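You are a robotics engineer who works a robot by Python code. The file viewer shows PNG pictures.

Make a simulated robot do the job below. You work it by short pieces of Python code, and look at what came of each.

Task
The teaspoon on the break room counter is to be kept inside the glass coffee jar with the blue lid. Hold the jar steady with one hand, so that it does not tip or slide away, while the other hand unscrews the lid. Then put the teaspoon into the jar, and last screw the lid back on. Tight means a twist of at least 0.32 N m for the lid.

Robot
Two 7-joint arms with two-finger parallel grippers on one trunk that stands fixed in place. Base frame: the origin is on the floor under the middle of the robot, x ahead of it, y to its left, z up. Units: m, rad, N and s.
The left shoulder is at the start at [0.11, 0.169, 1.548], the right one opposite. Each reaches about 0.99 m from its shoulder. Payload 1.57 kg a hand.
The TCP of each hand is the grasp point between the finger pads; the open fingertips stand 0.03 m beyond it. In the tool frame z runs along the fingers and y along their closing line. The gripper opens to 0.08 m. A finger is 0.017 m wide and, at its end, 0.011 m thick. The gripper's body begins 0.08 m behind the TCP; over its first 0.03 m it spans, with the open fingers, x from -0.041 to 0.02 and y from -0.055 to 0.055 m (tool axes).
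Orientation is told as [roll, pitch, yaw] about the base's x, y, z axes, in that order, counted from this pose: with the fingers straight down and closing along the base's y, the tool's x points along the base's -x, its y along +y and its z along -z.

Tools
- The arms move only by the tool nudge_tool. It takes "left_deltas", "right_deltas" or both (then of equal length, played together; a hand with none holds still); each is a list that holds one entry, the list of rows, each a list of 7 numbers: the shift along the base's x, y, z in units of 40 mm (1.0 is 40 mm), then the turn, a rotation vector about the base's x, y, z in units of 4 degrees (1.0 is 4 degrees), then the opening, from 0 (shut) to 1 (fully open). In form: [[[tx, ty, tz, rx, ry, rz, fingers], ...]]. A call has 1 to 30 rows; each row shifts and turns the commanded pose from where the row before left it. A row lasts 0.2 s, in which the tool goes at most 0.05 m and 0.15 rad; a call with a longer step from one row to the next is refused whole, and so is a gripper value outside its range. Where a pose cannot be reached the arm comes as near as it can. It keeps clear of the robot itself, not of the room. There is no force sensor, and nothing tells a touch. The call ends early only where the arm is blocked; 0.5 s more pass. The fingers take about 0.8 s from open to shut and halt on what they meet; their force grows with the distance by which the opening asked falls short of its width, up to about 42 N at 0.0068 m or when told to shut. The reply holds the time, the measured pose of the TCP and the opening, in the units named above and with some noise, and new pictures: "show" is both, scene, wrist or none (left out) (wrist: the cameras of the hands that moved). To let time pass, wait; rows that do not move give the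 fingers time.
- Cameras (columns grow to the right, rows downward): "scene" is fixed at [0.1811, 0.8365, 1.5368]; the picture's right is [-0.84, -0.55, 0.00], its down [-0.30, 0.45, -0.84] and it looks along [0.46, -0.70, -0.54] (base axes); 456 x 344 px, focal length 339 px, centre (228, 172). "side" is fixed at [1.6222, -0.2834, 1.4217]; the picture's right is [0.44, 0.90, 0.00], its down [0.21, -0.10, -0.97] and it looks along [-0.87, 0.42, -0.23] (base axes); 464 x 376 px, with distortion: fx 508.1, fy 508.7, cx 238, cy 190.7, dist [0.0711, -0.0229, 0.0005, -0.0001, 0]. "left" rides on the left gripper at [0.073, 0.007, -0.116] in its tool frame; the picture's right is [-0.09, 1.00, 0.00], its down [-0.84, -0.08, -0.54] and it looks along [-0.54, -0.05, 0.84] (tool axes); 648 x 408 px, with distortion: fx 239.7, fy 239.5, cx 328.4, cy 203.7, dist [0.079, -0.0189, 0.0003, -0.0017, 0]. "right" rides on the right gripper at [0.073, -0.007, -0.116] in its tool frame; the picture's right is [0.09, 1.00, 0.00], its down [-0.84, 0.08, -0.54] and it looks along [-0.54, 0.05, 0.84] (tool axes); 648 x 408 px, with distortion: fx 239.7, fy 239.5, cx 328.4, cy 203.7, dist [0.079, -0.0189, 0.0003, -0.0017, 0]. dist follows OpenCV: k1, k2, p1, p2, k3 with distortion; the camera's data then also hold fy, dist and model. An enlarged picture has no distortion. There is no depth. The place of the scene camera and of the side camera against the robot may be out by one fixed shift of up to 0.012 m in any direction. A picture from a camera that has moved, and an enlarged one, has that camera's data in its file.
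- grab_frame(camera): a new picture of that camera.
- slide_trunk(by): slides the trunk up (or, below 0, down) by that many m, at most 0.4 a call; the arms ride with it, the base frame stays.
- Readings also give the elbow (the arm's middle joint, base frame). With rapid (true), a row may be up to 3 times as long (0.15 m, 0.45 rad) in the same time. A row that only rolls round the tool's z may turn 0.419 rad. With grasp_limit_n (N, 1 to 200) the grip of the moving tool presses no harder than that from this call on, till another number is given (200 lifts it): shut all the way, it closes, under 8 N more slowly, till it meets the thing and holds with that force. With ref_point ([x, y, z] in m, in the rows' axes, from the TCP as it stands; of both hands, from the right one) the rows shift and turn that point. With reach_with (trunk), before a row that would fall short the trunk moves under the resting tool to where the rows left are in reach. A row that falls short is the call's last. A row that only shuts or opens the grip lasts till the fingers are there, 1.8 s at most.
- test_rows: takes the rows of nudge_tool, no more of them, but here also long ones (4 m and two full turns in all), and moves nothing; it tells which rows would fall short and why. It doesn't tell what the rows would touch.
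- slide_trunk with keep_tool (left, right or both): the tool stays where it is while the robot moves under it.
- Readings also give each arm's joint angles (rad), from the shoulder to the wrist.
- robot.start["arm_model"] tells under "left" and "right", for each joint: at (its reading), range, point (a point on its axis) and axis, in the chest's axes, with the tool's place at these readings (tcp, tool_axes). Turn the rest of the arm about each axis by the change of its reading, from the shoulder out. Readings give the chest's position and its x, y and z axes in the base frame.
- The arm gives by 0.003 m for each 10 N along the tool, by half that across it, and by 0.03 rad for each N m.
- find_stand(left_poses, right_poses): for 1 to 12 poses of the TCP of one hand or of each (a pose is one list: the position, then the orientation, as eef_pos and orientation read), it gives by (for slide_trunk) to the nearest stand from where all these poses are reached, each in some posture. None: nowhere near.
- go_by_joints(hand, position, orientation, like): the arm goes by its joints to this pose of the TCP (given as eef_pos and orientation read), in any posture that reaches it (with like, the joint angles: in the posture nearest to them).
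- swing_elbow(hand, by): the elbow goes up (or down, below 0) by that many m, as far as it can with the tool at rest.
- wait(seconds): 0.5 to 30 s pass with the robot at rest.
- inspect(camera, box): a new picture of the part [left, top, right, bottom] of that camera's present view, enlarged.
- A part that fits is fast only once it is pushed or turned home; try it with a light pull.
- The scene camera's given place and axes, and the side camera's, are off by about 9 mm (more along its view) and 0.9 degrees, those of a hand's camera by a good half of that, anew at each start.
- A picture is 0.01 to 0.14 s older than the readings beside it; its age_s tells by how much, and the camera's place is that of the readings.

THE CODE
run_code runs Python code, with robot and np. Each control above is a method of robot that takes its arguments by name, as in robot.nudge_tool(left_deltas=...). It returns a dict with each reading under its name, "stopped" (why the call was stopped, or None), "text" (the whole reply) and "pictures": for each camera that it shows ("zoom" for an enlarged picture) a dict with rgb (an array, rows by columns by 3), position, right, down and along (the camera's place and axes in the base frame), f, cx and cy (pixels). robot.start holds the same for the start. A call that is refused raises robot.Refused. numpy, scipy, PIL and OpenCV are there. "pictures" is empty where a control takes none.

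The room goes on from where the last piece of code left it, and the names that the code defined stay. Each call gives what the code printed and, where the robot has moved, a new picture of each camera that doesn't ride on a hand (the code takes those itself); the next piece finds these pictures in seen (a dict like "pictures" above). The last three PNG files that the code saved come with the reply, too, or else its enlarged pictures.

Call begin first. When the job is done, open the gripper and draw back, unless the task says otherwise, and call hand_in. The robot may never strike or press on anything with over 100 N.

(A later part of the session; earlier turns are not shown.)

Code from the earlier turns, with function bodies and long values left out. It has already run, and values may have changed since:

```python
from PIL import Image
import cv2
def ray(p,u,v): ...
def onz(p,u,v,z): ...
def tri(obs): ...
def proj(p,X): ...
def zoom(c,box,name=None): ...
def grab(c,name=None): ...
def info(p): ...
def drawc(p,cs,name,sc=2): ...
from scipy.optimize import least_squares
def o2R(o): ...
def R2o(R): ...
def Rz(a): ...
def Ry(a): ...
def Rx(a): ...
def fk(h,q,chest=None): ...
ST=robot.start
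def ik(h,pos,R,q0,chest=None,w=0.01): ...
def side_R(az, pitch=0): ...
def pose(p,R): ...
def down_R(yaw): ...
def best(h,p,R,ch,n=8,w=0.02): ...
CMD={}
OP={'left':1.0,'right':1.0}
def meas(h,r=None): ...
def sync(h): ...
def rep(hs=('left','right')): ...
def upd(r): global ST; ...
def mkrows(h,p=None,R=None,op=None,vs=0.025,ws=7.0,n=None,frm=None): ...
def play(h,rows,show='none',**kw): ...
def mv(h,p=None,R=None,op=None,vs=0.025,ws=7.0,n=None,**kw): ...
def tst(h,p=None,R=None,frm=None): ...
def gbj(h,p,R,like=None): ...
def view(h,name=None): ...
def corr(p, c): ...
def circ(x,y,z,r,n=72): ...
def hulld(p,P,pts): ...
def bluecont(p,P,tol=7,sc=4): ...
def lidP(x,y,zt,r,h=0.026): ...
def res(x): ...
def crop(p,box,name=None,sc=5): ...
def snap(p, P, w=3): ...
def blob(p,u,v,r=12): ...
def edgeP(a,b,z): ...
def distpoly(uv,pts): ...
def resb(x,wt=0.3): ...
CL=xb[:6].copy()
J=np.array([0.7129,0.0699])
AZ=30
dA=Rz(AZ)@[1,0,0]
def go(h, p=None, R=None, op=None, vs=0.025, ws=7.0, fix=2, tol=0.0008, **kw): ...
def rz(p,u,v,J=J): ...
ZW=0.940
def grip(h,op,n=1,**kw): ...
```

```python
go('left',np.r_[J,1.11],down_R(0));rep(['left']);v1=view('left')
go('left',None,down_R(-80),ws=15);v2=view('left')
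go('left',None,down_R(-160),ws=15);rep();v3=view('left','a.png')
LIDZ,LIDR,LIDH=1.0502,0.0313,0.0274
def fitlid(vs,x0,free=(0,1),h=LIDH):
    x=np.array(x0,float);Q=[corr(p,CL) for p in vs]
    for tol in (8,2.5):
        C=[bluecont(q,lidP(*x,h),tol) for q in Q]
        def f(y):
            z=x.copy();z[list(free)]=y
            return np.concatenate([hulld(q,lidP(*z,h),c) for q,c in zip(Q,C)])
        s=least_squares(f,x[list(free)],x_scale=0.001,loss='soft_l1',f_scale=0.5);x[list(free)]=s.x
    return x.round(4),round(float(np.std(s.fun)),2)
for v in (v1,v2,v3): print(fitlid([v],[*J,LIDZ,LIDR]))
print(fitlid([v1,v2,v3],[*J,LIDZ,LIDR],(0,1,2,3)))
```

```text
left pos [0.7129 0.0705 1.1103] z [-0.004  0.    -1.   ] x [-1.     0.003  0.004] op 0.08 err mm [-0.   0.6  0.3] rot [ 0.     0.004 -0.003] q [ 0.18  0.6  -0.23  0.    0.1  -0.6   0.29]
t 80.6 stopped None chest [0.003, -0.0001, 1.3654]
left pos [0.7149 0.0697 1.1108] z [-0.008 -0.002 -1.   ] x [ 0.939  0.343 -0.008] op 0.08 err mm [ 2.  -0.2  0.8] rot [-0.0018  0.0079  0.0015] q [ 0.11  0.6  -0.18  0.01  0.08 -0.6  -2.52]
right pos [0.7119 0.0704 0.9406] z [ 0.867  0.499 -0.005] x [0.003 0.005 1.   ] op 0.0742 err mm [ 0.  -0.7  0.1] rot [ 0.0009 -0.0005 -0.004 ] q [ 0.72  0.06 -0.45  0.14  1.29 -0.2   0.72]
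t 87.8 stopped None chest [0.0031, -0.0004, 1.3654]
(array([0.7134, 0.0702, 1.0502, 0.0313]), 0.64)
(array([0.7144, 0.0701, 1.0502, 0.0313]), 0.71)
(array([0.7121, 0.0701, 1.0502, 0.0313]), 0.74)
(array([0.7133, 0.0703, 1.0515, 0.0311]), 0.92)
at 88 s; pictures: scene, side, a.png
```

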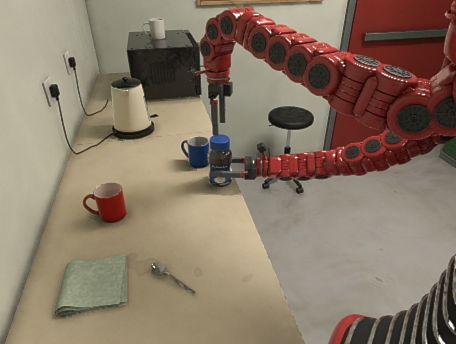

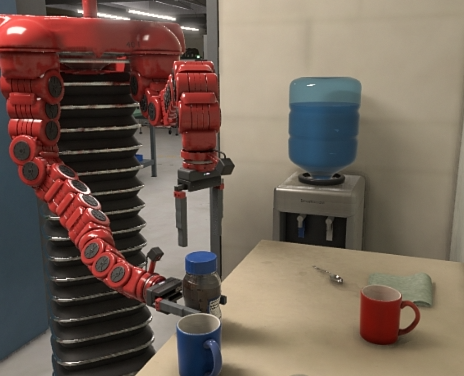

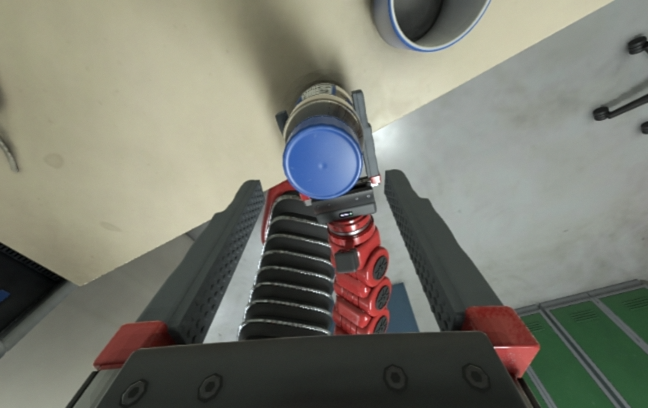

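```python
J=np.array([0.7133,0.0702])
go('left',np.r_[J,1.058],down_R(-160),vs=0.01,fix=3);rep()
v4=view('left','a.png');print(fitlid([v4],[*J,LIDZ,LIDR]))
zoom('side',[160,215,245,295],'b.png');view('right','c.png');
```

```text
left pos [0.7132 0.0689 1.0587] z [ 0.006 -0.002 -1.   ] x [0.939 0.343 0.005] op 0.08 err mm [-0.1 -1.3  0.7] rot [-0.002  -0.0061  0.0015] q [ 0.21  0.57 -0.26 -0.    0.07 -0.56 -2.49]
right pos [0.7119 0.0704 0.9407] z [ 0.866  0.501 -0.006] x [0.003 0.006 1.   ] op 0.0739 err mm [ 0.  -0.7  0.2] rot [-0.     -0.0001 -0.002 ] q [ 0.72  0.06 -0.45  0.14  1.29 -0.2   0.72]
t 92.0 stopped None chest [0.0029, 0.0002, 1.3654]
(array([0.7133, 0.0697, 1.0502, 0.0313]), 0.59)
at 92 s; pictures: scene, side, a.png, b.png, c.png
```

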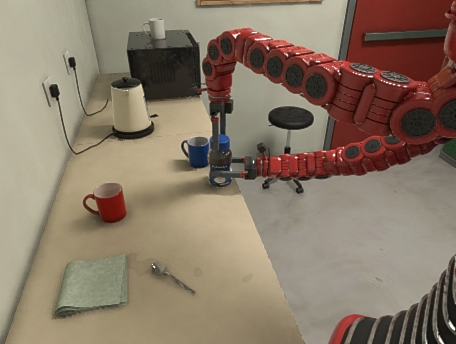

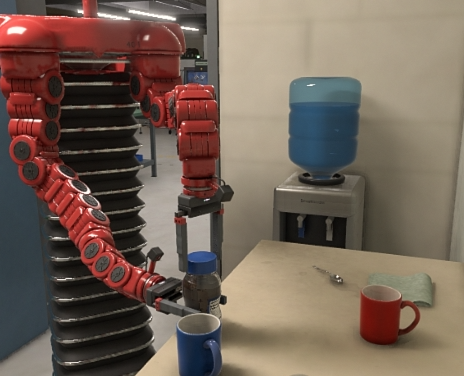

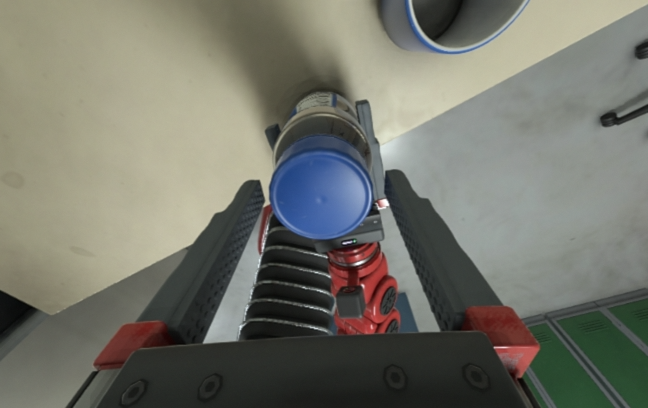

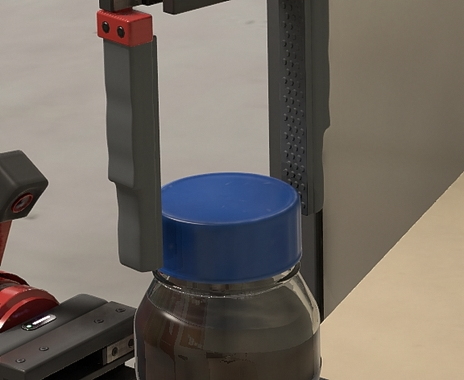

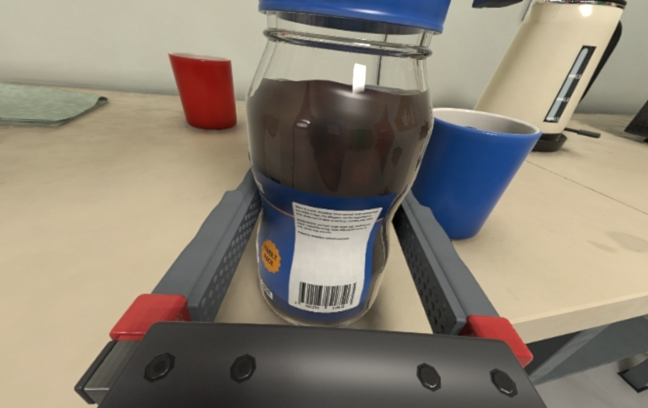

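```python
sync('left');mv('left',np.r_[J,1.0565],down_R(-160),n=2);rep(['left'])
grip('left',0.0,grasp_limit_n=10);rep(['left'])
grip('left',0.0,n=3,grasp_limit_n=200);rep()
GR0=meas('left');ref_r=view('right');ref_l=view('left')
def yaw(h='left'):
    R=meas(h)[1];return np.degrees(np.arctan2(-R[1,0],-R[0,0]))
def short():
    pl,Rl=meas('left');pr,Rr=meas('right')
    print('L',pl,'yaw %.1f'%yaw(),'tilt',Rl[:2,2].round(3),'op',ST['left_opening'],'| R',pr,'az %.2f'%np.degrees(np.arctan2(Rr[1,2],Rr[0,2])),'up',Rr[:2,0].round(3),'op',ST['right_opening'],'chest',ST['chest position'][2])
def turn(deg,dz=0,step=5.0,dxy=(0,0),**kw):
    n=max(1,int(np.ceil(abs(deg)/step)))
    return play('left',[[dxy[0]/n/0.04,dxy[1]/n/0.04,dz/n/0.04,0,0,deg/n/4,OP['left']]]*n,**kw)
short()
turn(10,0,2.5);short()
turn(35,0.0002,4);short()
view('left','a.png');view('right','b.png');
```

```text
left pos [0.7119 0.0706 1.0553] z [-0.008  0.001 -1.   ] x [ 0.939  0.344 -0.007] op 0.08 err mm [-1.4  0.4 -1.2] rot [0.0014 0.0079 0.0025] q [ 0.18  0.57 -0.23  0.    0.06 -0.56 -2.5 ]
t 92.7 stopped None chest [0.003, -0.0003, 1.3654]
left pos [0.7119 0.0708 1.0555] z [ 0.002 -0.002 -1.   ] x [0.94  0.342 0.001] op 0.065 err mm [-1.4  0.6 -1. ] rot [-0.0015 -0.0016 -0.0005] q [ 0.21  0.57 -0.25 -0.    0.07 -0.56 -2.49]
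t 94.3 stopped None chest [0.0031, 0.0002, 1.3654]
left pos [0.7118 0.0708 1.0555] z [ 0.004 -0.001 -1.   ] x [0.94  0.342 0.003] op 0.0644 err mm [-1.5  0.6 -1. ] rot [-0.0009 -0.0035 -0.0005] q [ 0.22  0.57 -0.26 -0.    0.07 -0.56 -2.49]
right pos [0.7118 0.0707 0.9407] z [ 0.864  0.503 -0.006] x [0.002 0.008 1.   ] op 0.0739 err mm [-0.1 -0.4  0.2] rot [-0.0015 -0.0011  0.001 ] q [ 0.72  0.06 -0.45  0.14  1.28 -0.2   0.72]
t 95.0 stopped None chest [0.0032, 0.0, 1.3654]
L [0.7118 0.0708 1.0555] yaw -160.0 tilt [ 0.004 -0.001] op 0.0644 | R [0.7118 0.0707 0.9407] az 30.23 up [0.002 0.008] op 0.0739 chest 1.3654
L [0.7119 0.071  1.0556] yaw -150.9 tilt [0.002 0.001] op 0.0644 | R [0.7118 0.0712 0.9407] az 31.09 up [0.005 0.008] op 0.0739 chest 1.3654
L [0.7126 0.0699 1.0574] yaw -114.9 tilt [0.005 0.004] op 0.0644 | R [0.7123 0.0712 0.9409] az 30.29 up [-0.001  0.003] op 0.0739 chest 1.3679
at 99 s; pictures: scene, side, a.png, b.png
```

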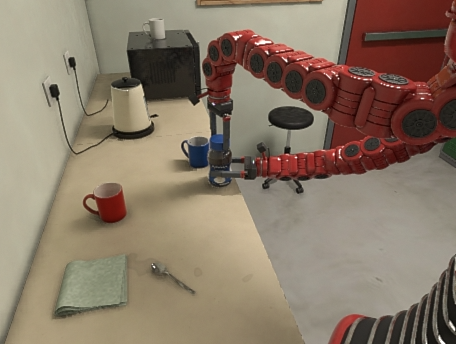

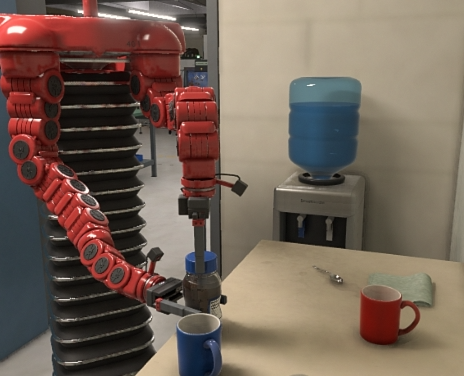

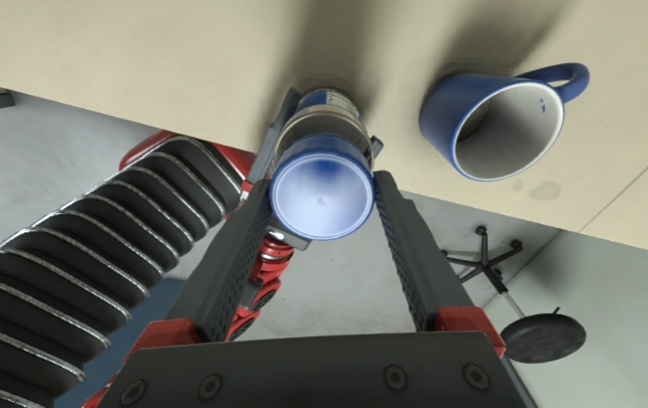

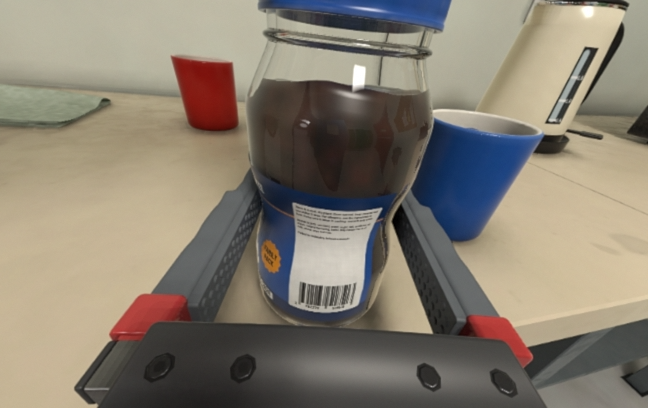

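```python
def lidedge(p):
    im=p['rgb'].astype(float);out=[]
    for u in (280,310,350,390,425):
        col=(im[:70,u-3:u+4,2]-im[:70,u-3:u+4,0]).mean(1)
        if col[:2].max()<30: out.append(None);continue
        th=col[:max(3,1)].max()*0.5;i=np.argmax(col<th)
        out.append(round(float(i-1+(col[i-1]-th)/(col[i-1]-col[i])),1))
    return out
def barcode(p):
    a=cv2.cvtColor(p['rgb'],cv2.COLOR_RGB2GRAY);t=cv2.cvtColor(ref_r['rgb'],cv2.COLOR_RGB2GRAY)[205:310,295:365]
    m=cv2.matchTemplate(a[190:330,250:410],t,cv2.TM_CCOEFF_NORMED);y,x=np.unravel_index(m.argmax(),m.shape)
    return int(x+250-295),int(y+190-205),round(float(m.max()),2)
print(lidedge(ref_r));p=grab('right');print(lidedge(p),barcode(p))
for k in range(3):
    turn(45,0.0004,5);short();p=grab('right');print('   ',lidedge(p),barcode(p))
view('left','a.png');zoom('right',[230,0,480,110],'b.png');zoom('side',[160,225,245,295],'c.png');
```

```text
[8.6, 11.5, 16.5, 21.8, 26.8]
[6.1, 8.9, 14.3, 19.2, 24.7] (0, 0, 0.99)
L [0.7115 0.0698 1.0569] yaw -70.1 tilt [ 0.009 -0.002] op 0.0644 | R [0.7115 0.0707 0.9409] az 30.34 up [-0.005  0.005] op 0.0739 chest 1.3668
    [4.3, 7.5, 11.4, 16.4, 22.6] (0, 0, 1.0)
L [0.7116 0.0696 1.0574] yaw -25.0 tilt [0.008 0.004] op 0.0644 | R [0.7109 0.0706 0.9406] az 30.52 up [-0.005  0.003] op 0.0739 chest 1.3621
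    [2.7, 4.5, 9.2, 14.2, None] (0, 0, 0.99)
L [0.7125 0.0711 1.0583] yaw 19.9 tilt [0.006 0.003] op 0.0644 | R [0.7112 0.0709 0.9405] az 30.52 up [-0.004  0.004] op 0.0739 chest 1.3666
    [None, 2.9, 6.8, 11.6, 17.9] (0, 0, 0.99)
at 107 s; pictures: scene, side, a.png, b.png, c.png
```

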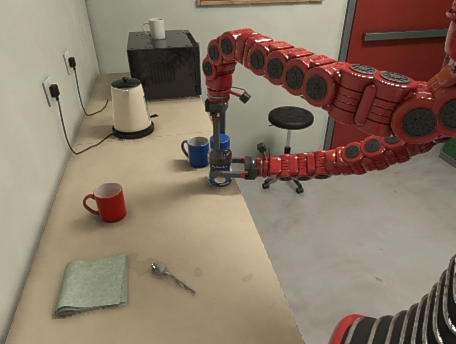

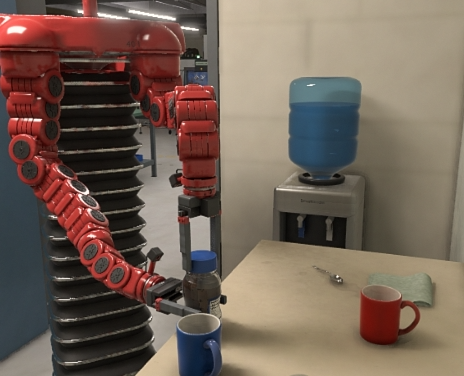

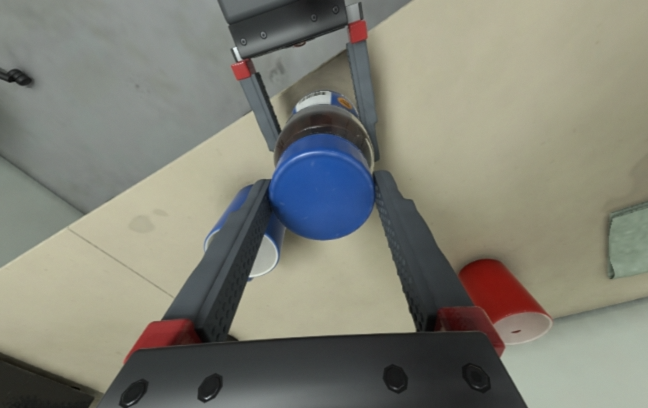

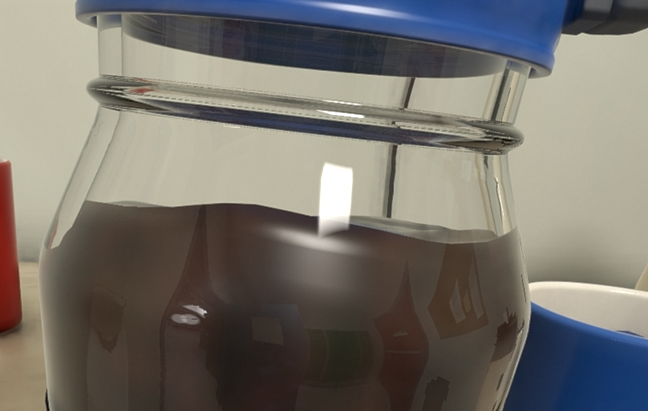

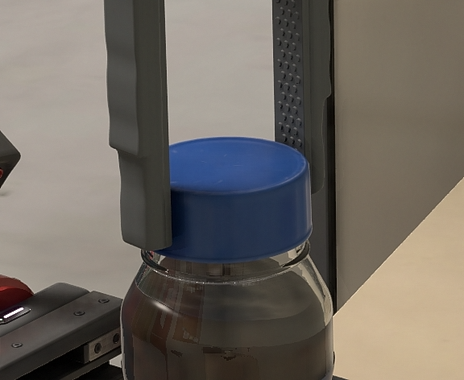

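```python
for k in range(3):
    turn(40,0.0005,5);short();p=grab('right');print('   ',lidedge(p),barcode(p),ST['left_joint angles'][6])
zoom('right',[230,0,480,110],'b.png');zoom('side',[160,225,245,295],'c.png');
```

```text
L [0.7122 0.0712 1.0588] yaw 60.2 tilt [0.004 0.001] op 0.0644 | R [0.7109 0.0707 0.9405] az 30.40 up [-0.001  0.003] op 0.0739 chest 1.3614
    [None, 1.4, 4.7, 10.1, 15.8] (0, 0, 0.99) 1.349
L [0.7127 0.0711 1.0588] yaw 100.3 tilt [0.002 0.002] op 0.0644 | R [0.7113 0.0704 0.9406] az 30.40 up [-0.005  0.001] op 0.0739 chest 1.3616
    [None, None, 2.4, 7.2, 13.1] (0, 0, 0.99) 2.053
L [0.712  0.0707 1.0588] yaw 140.0 tilt [0.005 0.003] op 0.0644 | R [0.7112 0.0709 0.9406] az 30.29 up [-0.002 -0.   ] op 0.0739 chest 1.3729
    [None, None, 2.2, None, 13.7] (0, 0, 0.98) 2.751
at 114 s; pictures: scene, side, b.png, c.png
```

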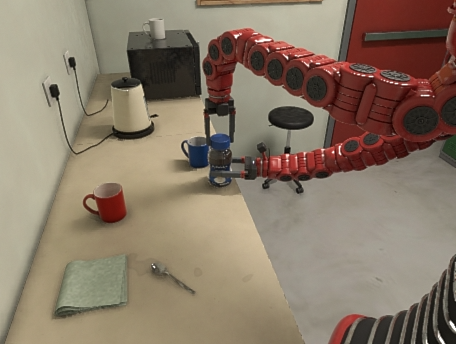

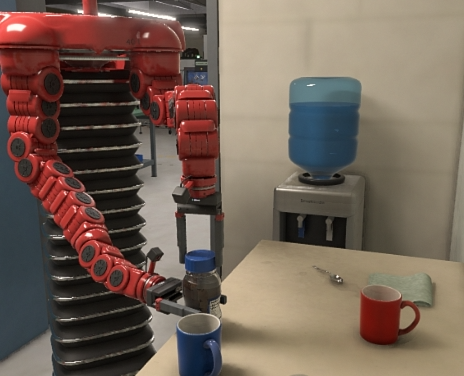

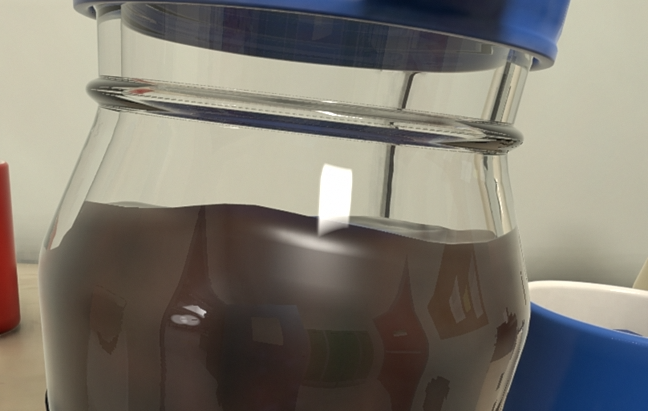

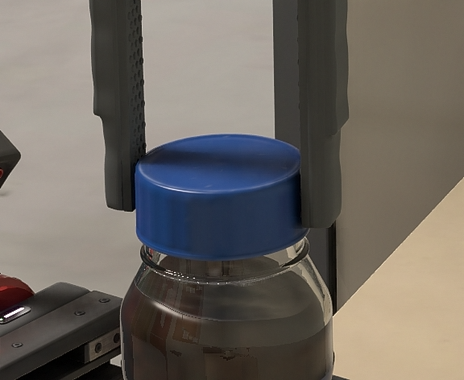

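```python
FREE=meas('left');print(FREE[0])
turn(0,0.0015);short();p=grab('right');print('   ',lidedge(p),barcode(p))
turn(0,0.0015);short();p=grab('right');print('   ',lidedge(p),barcode(p))
zoom('right',[230,0,480,110],'b.png');
```

```text
[0.712  0.0707 1.0588]
L [0.7126 0.0709 1.0601] yaw 140.1 tilt [0.005 0.003] op 0.0644 | R [0.7111 0.0709 0.9407] az 30.46 up [-0.003  0.001] op 0.0739 chest 1.3729
    [None, None, None, None, 9.4] (0, 0, 0.98)
L [0.7108 0.0711 1.0613] yaw 140.1 tilt [0.004 0.003] op 0.0644 | R [0.7113 0.0709 0.9406] az 30.40 up [ 0. -0.] op 0.0739 chest 1.3729
    [None, None, None, None, 4.3] (0, 0, 0.98)
at 115 s; pictures: scene, side, b.png
```

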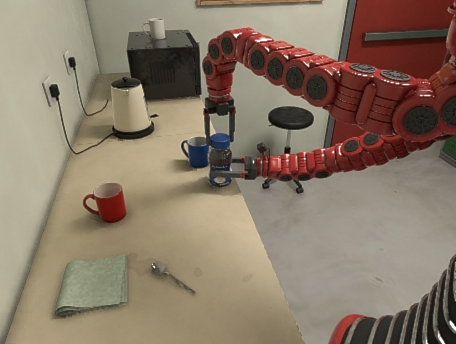

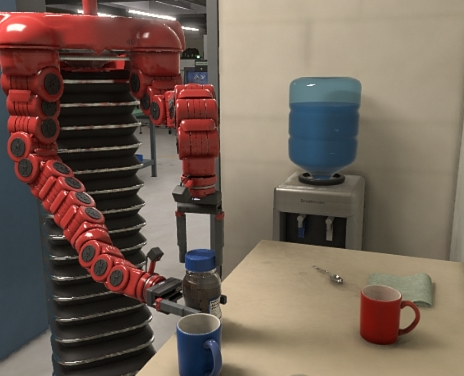

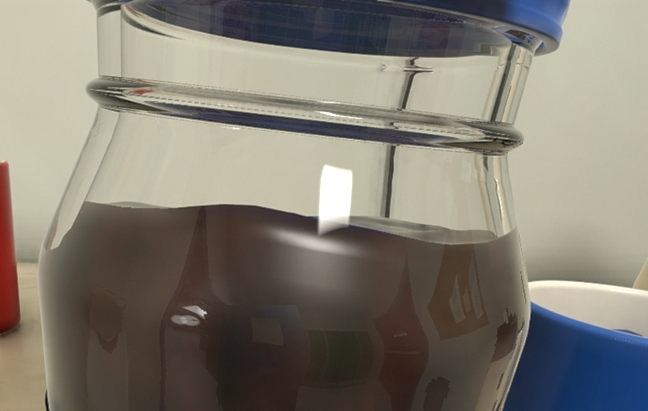

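```python
mv('left',CMD['left'][0]+[0,0,0.02],vs=0.005);short()
mv('left',CMD['left'][0]+[0,0,0.025],vs=0.01);short()
zoom('side',[160,200,245,295],'a.png')
PL=np.array([0.70,0.26])
go('left',np.r_[PL,1.10],down_R(70),fix=0,ws=8);short()
go('left',np.r_[PL,0.935],down_R(0),fix=2,ws=8);short();print(ST['left_elbow'])
view('left','b.png');zoom('scene',[160,110,260,210],'c.png');
```

```text
L [0.7123 0.0702 1.0832] yaw 140.0 tilt [0.002 0.002] op 0.0666 | R [0.7124 0.0704 0.9407] az 30.34 up [-0.002  0.   ] op 0.0739 chest 1.3743
L [0.7116 0.0704 1.1075] yaw 140.0 tilt [0.001 0.001] op 0.0001 | R [0.7125 0.0703 0.9407] az 30.29 up [-0.002  0.001] op 0.0739 chest 1.3743
L [0.7024 0.2598 1.0998] yaw 70.0 tilt [-0.001 -0.003] op 0.0001 | R [0.7126 0.0706 0.9406] az 30.40 up [-0.002  0.002] op 0.0739 chest 1.3831
L [0.7004 0.2586 0.9336] yaw -0.1 tilt [ 0.001 -0.002] op 0.0001 | R [0.7127 0.0703 0.9406] az 30.34 up [-0.004  0.003] op 0.0739 chest 1.3831
[0.5126, 0.2482, 1.2452]
at 125 s; pictures: scene, side, a.png, b.png, c.png
```

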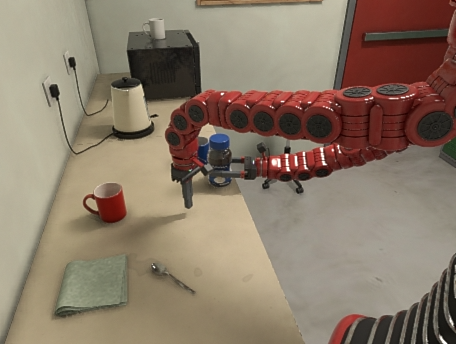

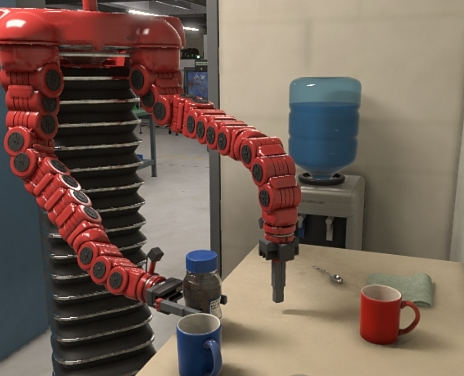

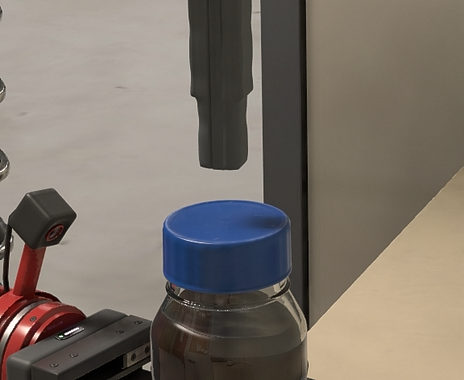

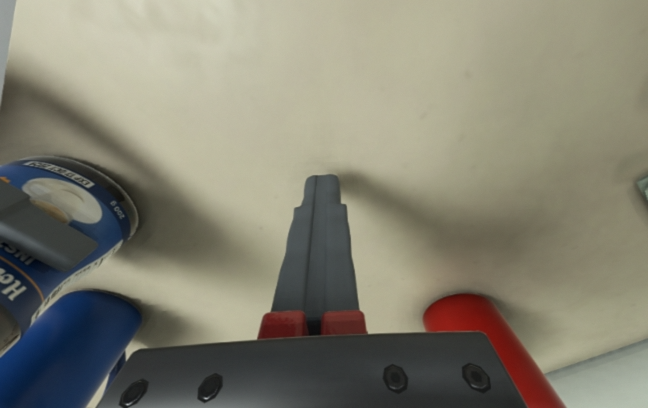

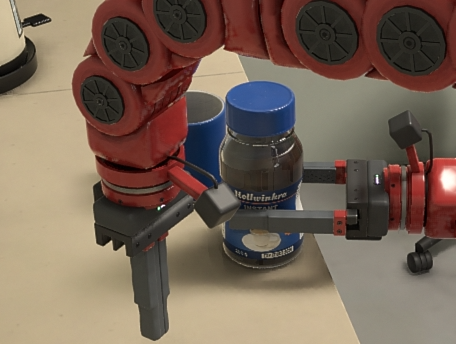

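```python
p=grab('right');print('   ',lidedge(p),barcode(p))
zoom('right',[230,0,480,110],'a.png');zoom('side',[165,235,240,295],'b.png');zoom('scene',[195,125,245,175],'c.png');
```

```text
[None, None, 2.1, 6.7, 12.8] (0, 0, 0.97)
at 125 s; pictures: a.png, b.png, c.png
```

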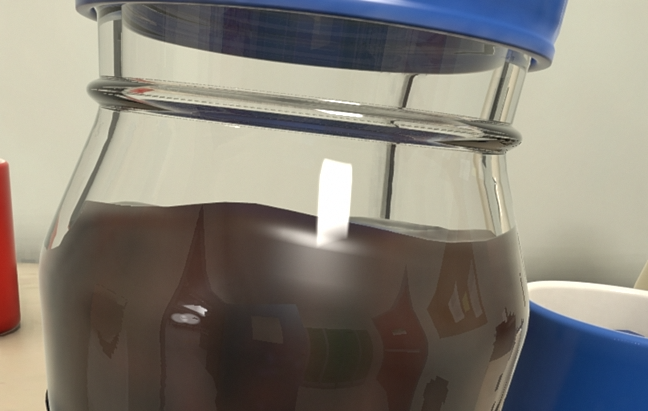

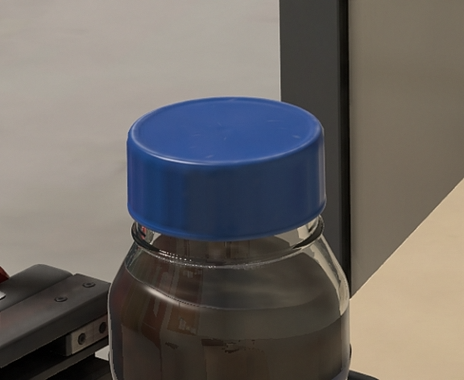

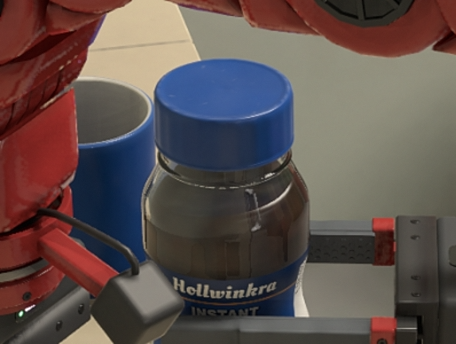

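```python
go('left',np.r_[PL,0.918],down_R(0),vs=0.005);short()
sync('left');z0=meas('left')[0][2];log=[]
for k in range(12):
    mv('left',CMD['left'][0]+[0,0,-0.0015],n=1);z=meas('left')[0][2];log.append(z)
    print(round(CMD['left'][0][2],4),meas('left')[0],ST['left_orientation'])
    if len(log)>=3 and log[-3]-log[-1]<0.0006: break
view('left','a.png')
mv('left',CMD['left'][0]+[0,0,0.03],vs=0.01);short()
```

```text
L [0.6977 0.2591 0.9201] yaw -0.1 tilt [0.    0.005] op 0.0001 | R [0.7127 0.0702 0.9406] az 30.34 up [ 0. -0.] op 0.0738 chest 1.3819
0.9186 [0.6968 0.2588 0.9164] [0.004, 0.002, -0.001]
0.9171 [0.698  0.2583 0.9159] [0.005, 0.002, -0.001]
0.9156 [0.699  0.2579 0.913 ] [0.005, 0.002, -0.001]
0.9141 [0.6987 0.2591 0.9114] [0.005, 0.002, -0.001]
0.9126 [0.7002 0.2585 0.9111] [0.005, 0.0, -0.001]
0.9111 [0.699  0.2588 0.9112] [0.005, 0.0, -0.001]
L [0.699  0.2591 0.9383] yaw -0.2 tilt [-0.001  0.002] op 0.0001 | R [0.7139 0.0702 0.9426] az 30.34 up [-0.002  0.   ] op 0.0738 chest 1.3823
at 134 s; pictures: scene, side, a.png
```

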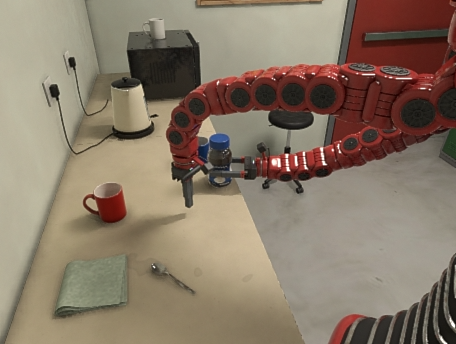

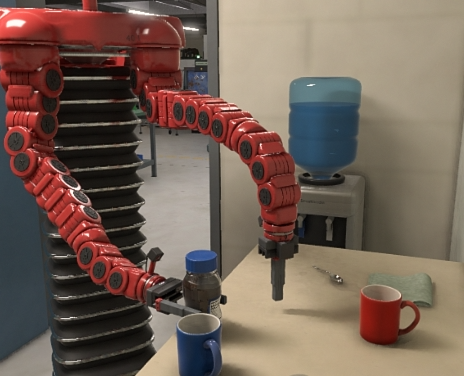

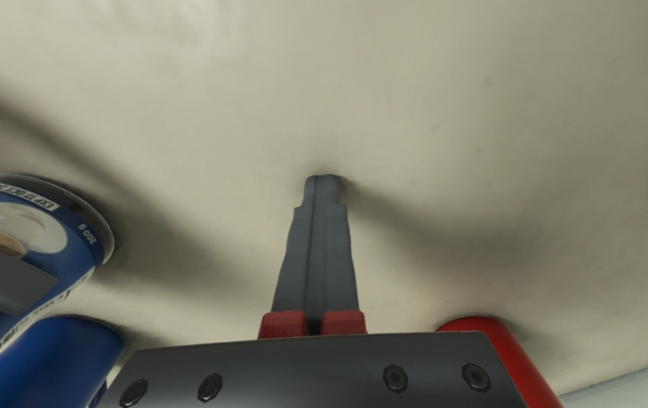

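```python
ZC=0.8813
go('left',np.r_[PL,1.11],down_R(0),op=1.0,fix=0);short()
go('left',np.r_[J,1.11],down_R(0));short()
def reseat():
    p,R=meas('right');d=np.array([0.7119,0.0707,0.9400])-p
    if np.linalg.norm(d)>0.0012:
        sync('right');mv('right',p+d,n=2);short()
reseat()
v1=view('left','a.png');print(fitlid([v1],[*J,LIDZ+0.003,LIDR]))
```

```text
L [0.6998 0.2587 1.1135] yaw -0.2 tilt [ 0.006 -0.005] op 0.0797 | R [0.7135 0.0706 0.9426] az 30.23 up [-0.003  0.   ] op 0.0738 chest 1.3831
L [0.7118 0.0694 1.1109] yaw -0.0 tilt [ 0.    -0.001] op 0.0797 | R [0.7137 0.07   0.9426] az 30.23 up [-0.003  0.001] op 0.0738 chest 1.3835
L [0.712  0.0696 1.1108] yaw -0.0 tilt [ 0.    -0.001] op 0.0797 | R [0.7136 0.0699 0.9426] az 30.11 up [-0.005 -0.001] op 0.0738 chest 1.3836
(array([0.7129, 0.0702, 1.0532, 0.0313]), 0.61)
at 142 s; pictures: scene, side, a.png
```

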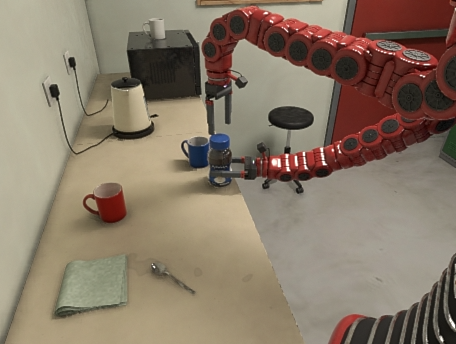

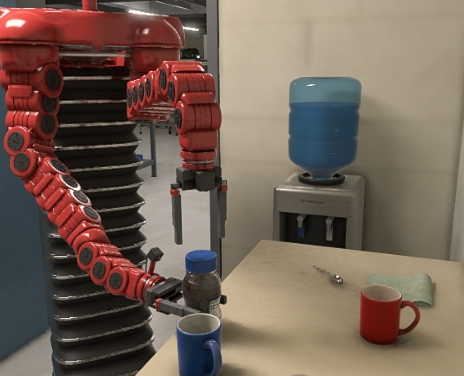

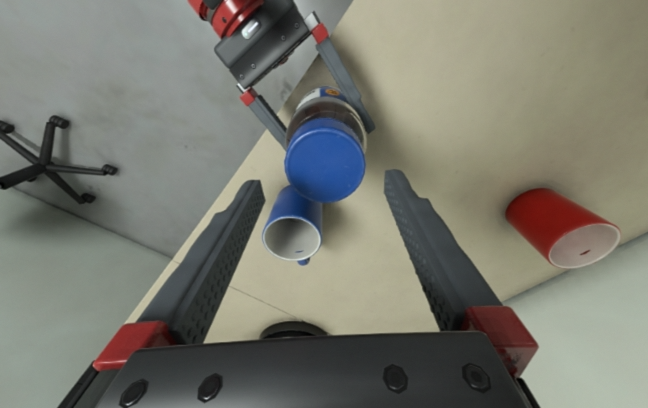

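```python
p=view('right','a.png');print('   ',lidedge(p),barcode(p));print(ST['right_joint angles'],ST['right_elbow'])
Image.fromarray(np.hstack([crop(ref_r,(230,220,420,345),sc=3),crop(p,(230,220,420,345),sc=3)])).save('b.png')
zoom('scene',[195,150,250,200],'c.png');
```

```text
[None, None, 2.5, 7.1, 13.4] (0, 0, 0.97)
[0.798, 0.096, -0.44, 0.063, 1.628, -0.202, 0.393] [0.3284, -0.107, 1.0333]
at 142 s; pictures: a.png, b.png, c.png
```

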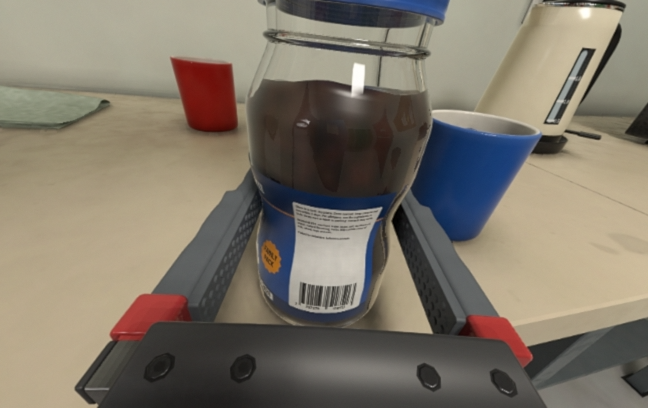

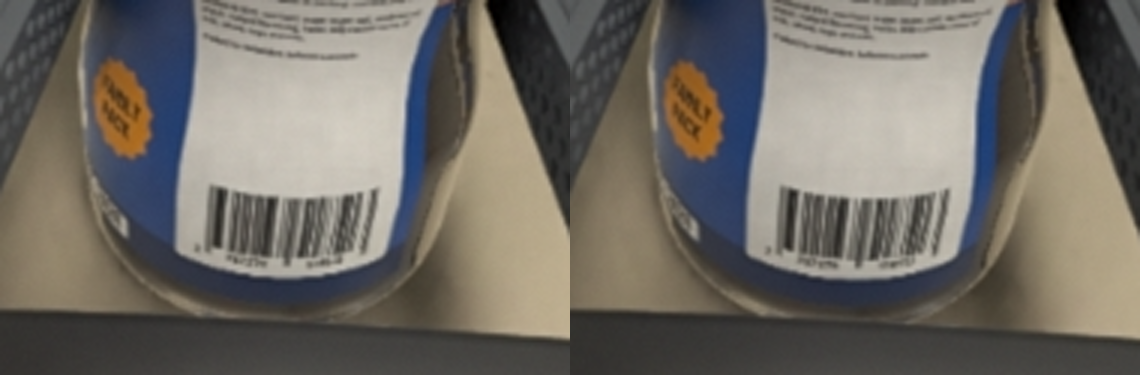

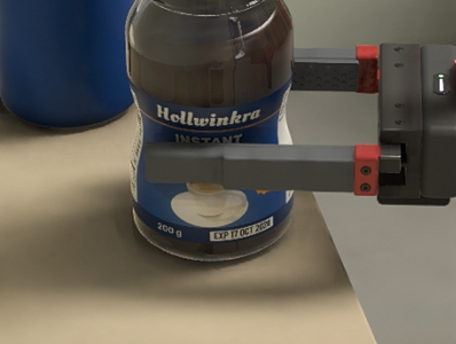

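```python
for k in range(3):
    if meas('right')[0][2]<0.9410: break
    sync('right');mv('right',CMD['right'][0]+[0,0,-0.0015],n=1);short()
v1=view('left');print(fitlid([v1],[*J,LIDZ+0.003,LIDR]))
```

```text
L [0.7107 0.0696 1.1108] yaw -0.0 tilt [0.    0.001] op 0.0797 | R [0.7115 0.0706 0.9407] az 30.17 up [-0.008 -0.003] op 0.0738 chest 1.3838
(array([0.7133, 0.0706, 1.0532, 0.0313]), 0.68)
at 142 s; pictures: scene, side
```

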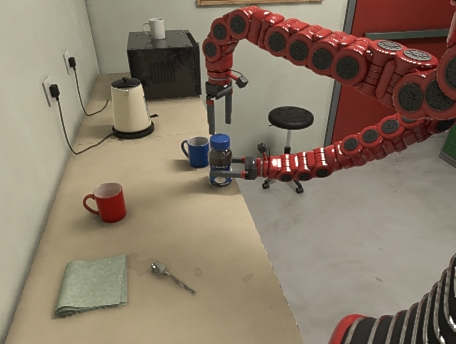

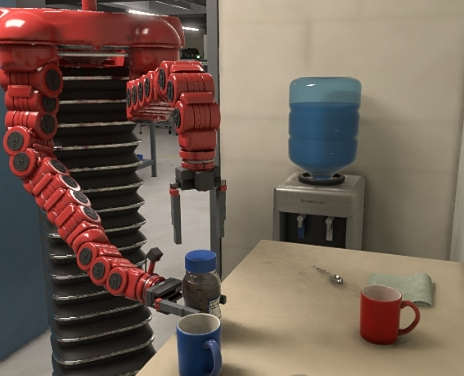

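```python
go('left',np.r_[J,1.11],down_R(-60),fix=0)
go('left',np.r_[J,1.0555],down_R(-60),vs=0.01,fix=3);short()
v1=view('left');print(fitlid([v1],[*J,LIDZ+0.003,LIDR]))
grip('left',0.0,grasp_limit_n=8);short()
grip('left',0.0,n=3,grasp_limit_n=200);short()
p=grab('right');print('   ',lidedge(p),barcode(p))
turn(40,0.0003,5);short();p=grab('right');print('   ',lidedge(p),barcode(p))
GL=meas('left');ims=[zoom('side',[165,225,240,290])['rgb']]
for k in range(3):
    turn(0,0.0025);short();p=grab('right');print('   ',lidedge(p),barcode(p))
    ims.append(zoom('side',[165,225,240,290])['rgb'])
Image.fromarray(np.vstack([np.hstack(ims[:2]),np.hstack(ims[2:])])).save('a.png')
zoom('right',[230,0,480,110],'b.png');view('left','c.png');
```

```text
L [0.713  0.0713 1.0561] yaw -60.2 tilt [ 0.007 -0.002] op 0.0797 | R [0.7112 0.0709 0.9407] az 30.29 up [-0.006 -0.002] op 0.0738 chest 1.383
(array([0.714 , 0.0711, 1.0532, 0.0313]), 0.84)
L [0.7131 0.0701 1.057 ] yaw -60.3 tilt [ 0.004 -0.001] op 0.0646 | R [0.7113 0.071  0.9407] az 30.23 up [-0.006 -0.002] op 0.0738 chest 1.383
L [0.7135 0.0704 1.0571] yaw -60.2 tilt [-0.003 -0.003] op 0.064 | R [0.7114 0.071  0.9408] az 30.34 up [-0.008 -0.003] op 0.0738 chest 1.383
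    [None, None, None, 6.7, 12.6] (1, -1, 0.95)
L [0.7134 0.0715 1.0577] yaw -22.9 tilt [-0.004  0.003] op 0.0635 | R [0.7113 0.0742 0.9404] az 33.25 up [-0.004 -0.004] op 0.0742 chest 1.3825
    [None, None, None, 1.3, None] (33, -3, 0.53)
L [0.7133 0.0702 1.0598] yaw -20.1 tilt [-0.002  0.001] op 0.0635 | R [0.7109 0.0705 0.9395] az 30.40 up [-0.004 -0.002] op 0.0741 chest 1.3832
    [None, None, None, None, None] (33, -3, 0.52)
L [0.7133 0.0716 1.0615] yaw -20.1 tilt [-0.003 -0.001] op 0.0635 | R [0.7108 0.0705 0.9395] az 30.34 up [-0.004 -0.001] op 0.0741 chest 1.3832
    [None, None, None, None, None] (33, -3, 0.52)
L [0.7132 0.0707 1.0612] yaw -20.1 tilt [-0.004 -0.001] op 0.0635 | R [0.7108 0.0705 0.9395] az 30.34 up [-0.005 -0.003] op 0.0741 chest 1.3832
    [None, None, None, None, None] (33, -3, 0.52)
at 157 s; pictures: scene, side, a.png, b.png, c.png
```

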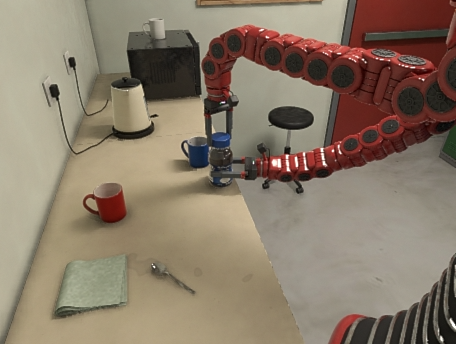

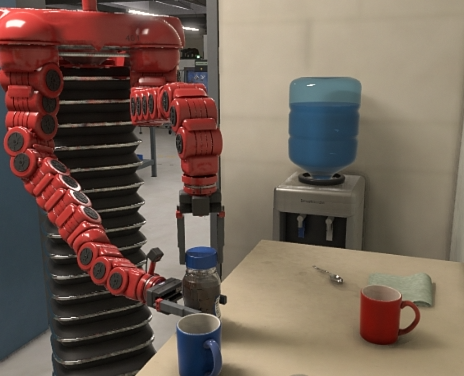

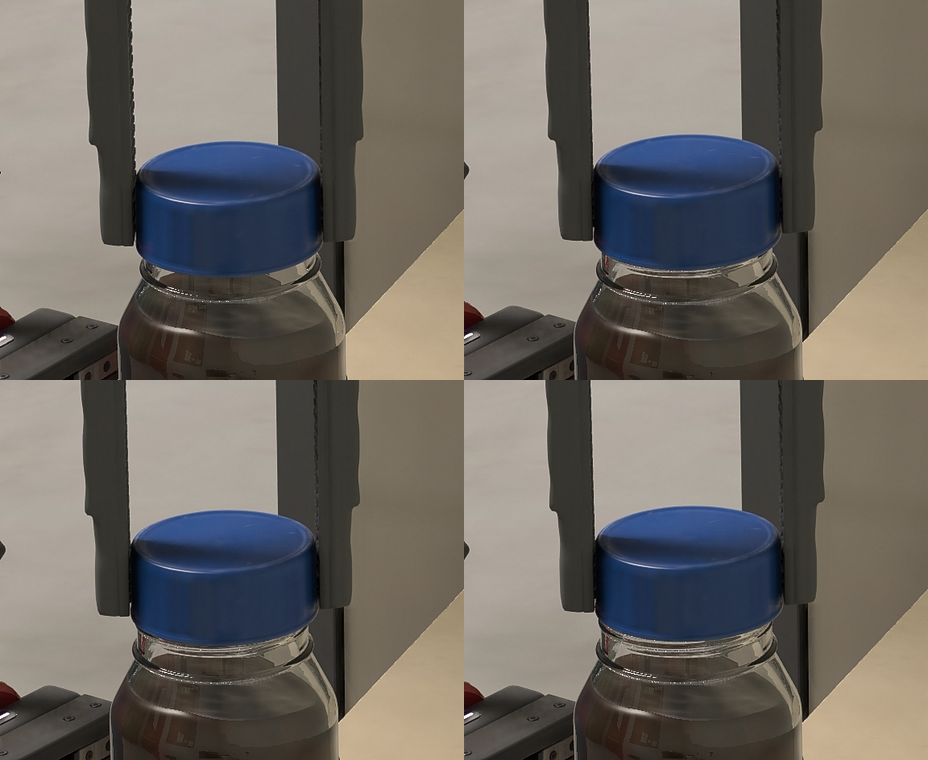

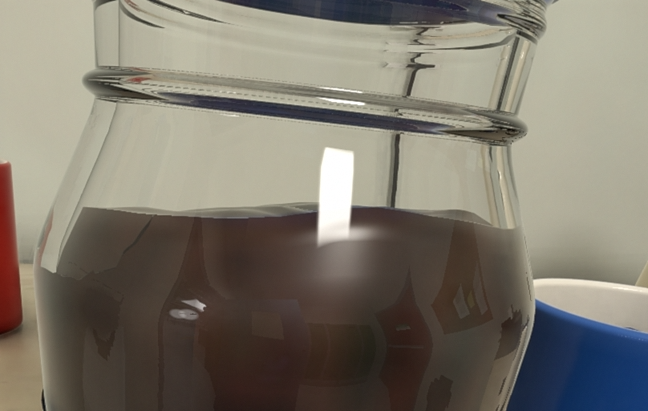

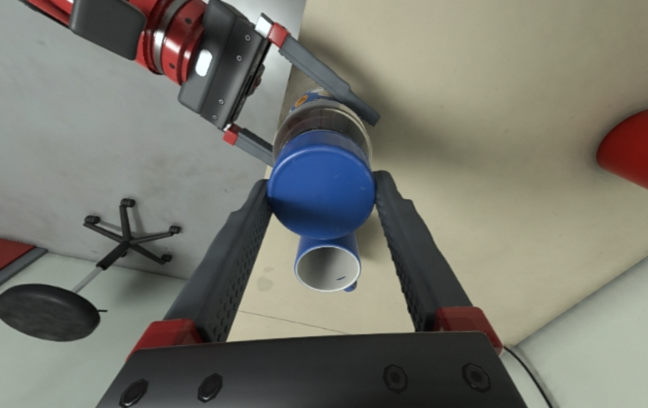

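```python
view('right','b.png')
ims=[]
for k in range(4):
    turn(0,0.003);short()
    ims.append(zoom('side',[165,225,240,290])['rgb'])
    if meas('right')[0][2]>0.9412 or abs(ST['left_opening']-0.0637)>0.001: break
while len(ims)<4: ims.append(ims[-1]*0)
Image.fromarray(np.vstack([np.hstack(ims[:2]),np.hstack(ims[2:])])).save('a.png')
view('left','c.png');
```

```text
L [0.7134 0.0713 1.0675] yaw -20.1 tilt [ 0.001 -0.001] op 0.0635 | R [0.7107 0.0705 0.9395] az 30.40 up [-0.004 -0.001] op 0.0741 chest 1.3832
L [0.7131 0.0714 1.0705] yaw -20.1 tilt [-0.001 -0.001] op 0.0635 | R [0.7107 0.0704 0.9395] az 30.23 up [-0.003 -0.002] op 0.0741 chest 1.3832
L [0.7141 0.0708 1.0723] yaw -20.1 tilt [ 0.001 -0.001] op 0.0635 | R [0.7107 0.0705 0.9395] az 30.34 up [-0.005 -0.002] op 0.0741 chest 1.3832
L [0.7144 0.0708 1.0742] yaw -20.1 tilt [ 0.001 -0.001] op 0.0635 | R [0.7106 0.0704 0.9395] az 30.23 up [-0.003 -0.001] op 0.0741 chest 1.3832
at 160 s; pictures: scene, side, b.png, a.png, c.png
```

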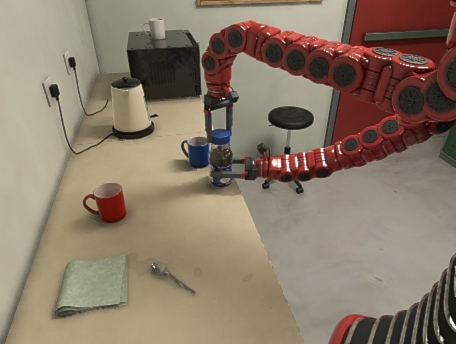

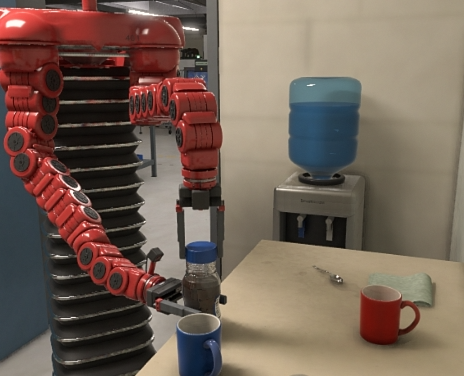

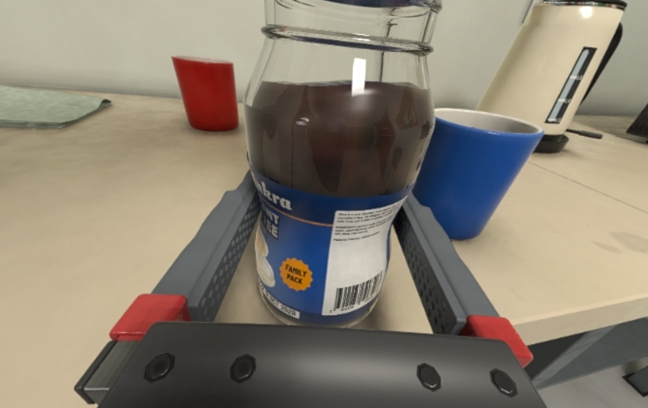

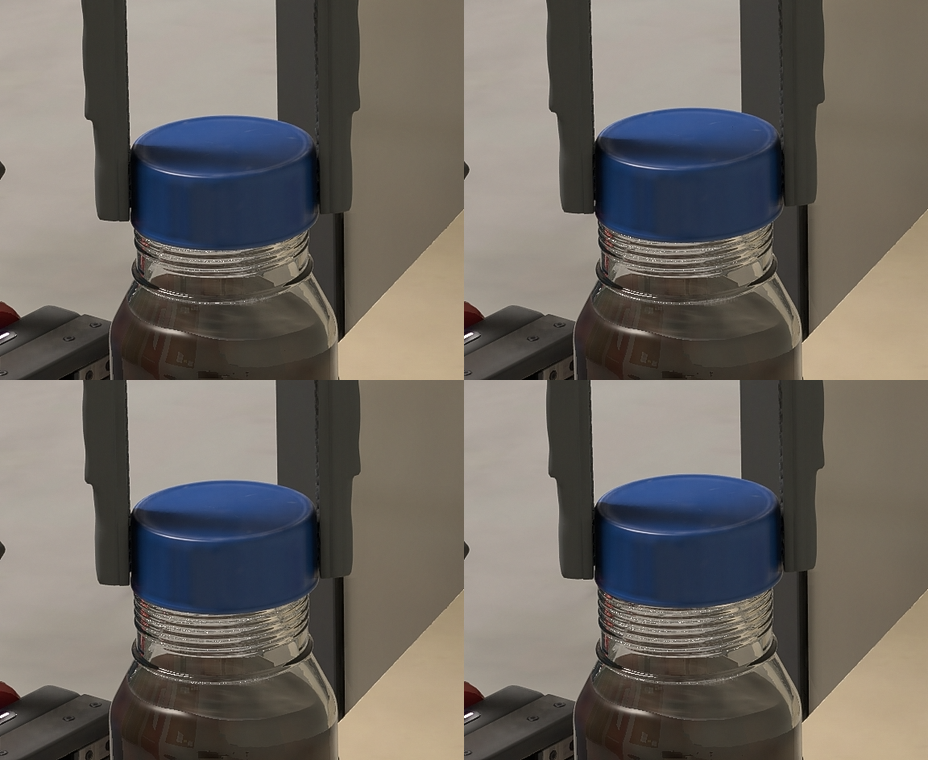

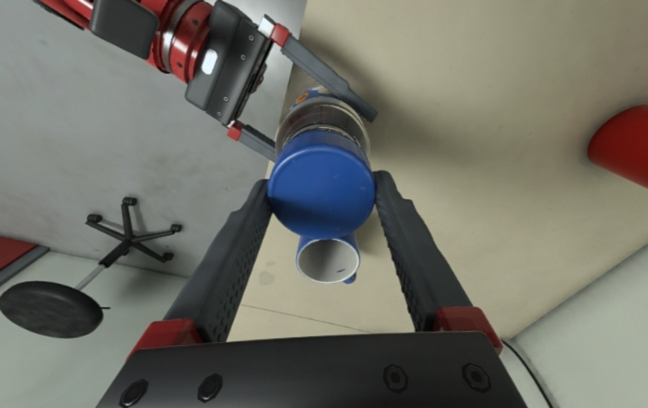

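```python
ims=[]
for k in range(4):
    turn(0,0.004);short()
    ims.append(zoom('side',[165,220,240,285])['rgb'])
    if meas('right')[0][2]>0.9412 or abs(ST['left_opening']-0.0637)>0.001: break
while len(ims)<4: ims.append(ims[-1]*0)
Image.fromarray(np.vstack([np.hstack(ims[:2]),np.hstack(ims[2:])])).save('a.png')
view('left','c.png');
```

```text
L [0.7143 0.071  1.0806] yaw -20.1 tilt [-0.001 -0.001] op 0.0635 | R [0.7106 0.0703 0.9395] az 30.50 up [-0.002 -0.002] op 0.0741 chest 1.3832
L [0.7144 0.0694 1.0833] yaw -20.1 tilt [-0.001 -0.001] op 0.0635 | R [0.7106 0.0703 0.9395] az 30.39 up [-0.002 -0.002] op 0.0741 chest 1.3832
L [0.7142 0.0695 1.0866] yaw -20.1 tilt [-0.001  0.001] op 0.0635 | R [0.7106 0.0703 0.9395] az 30.39 up [-0.003 -0.002] op 0.0741 chest 1.3832
L [0.712  0.0696 1.0913] yaw -20.1 tilt [-0.001  0.001] op 0.0635 | R [0.7106 0.0703 0.9395] az 30.39 up [-0.002 -0.002] op 0.0741 chest 1.3832
at 163 s; pictures: scene, side, a.png, c.png
```

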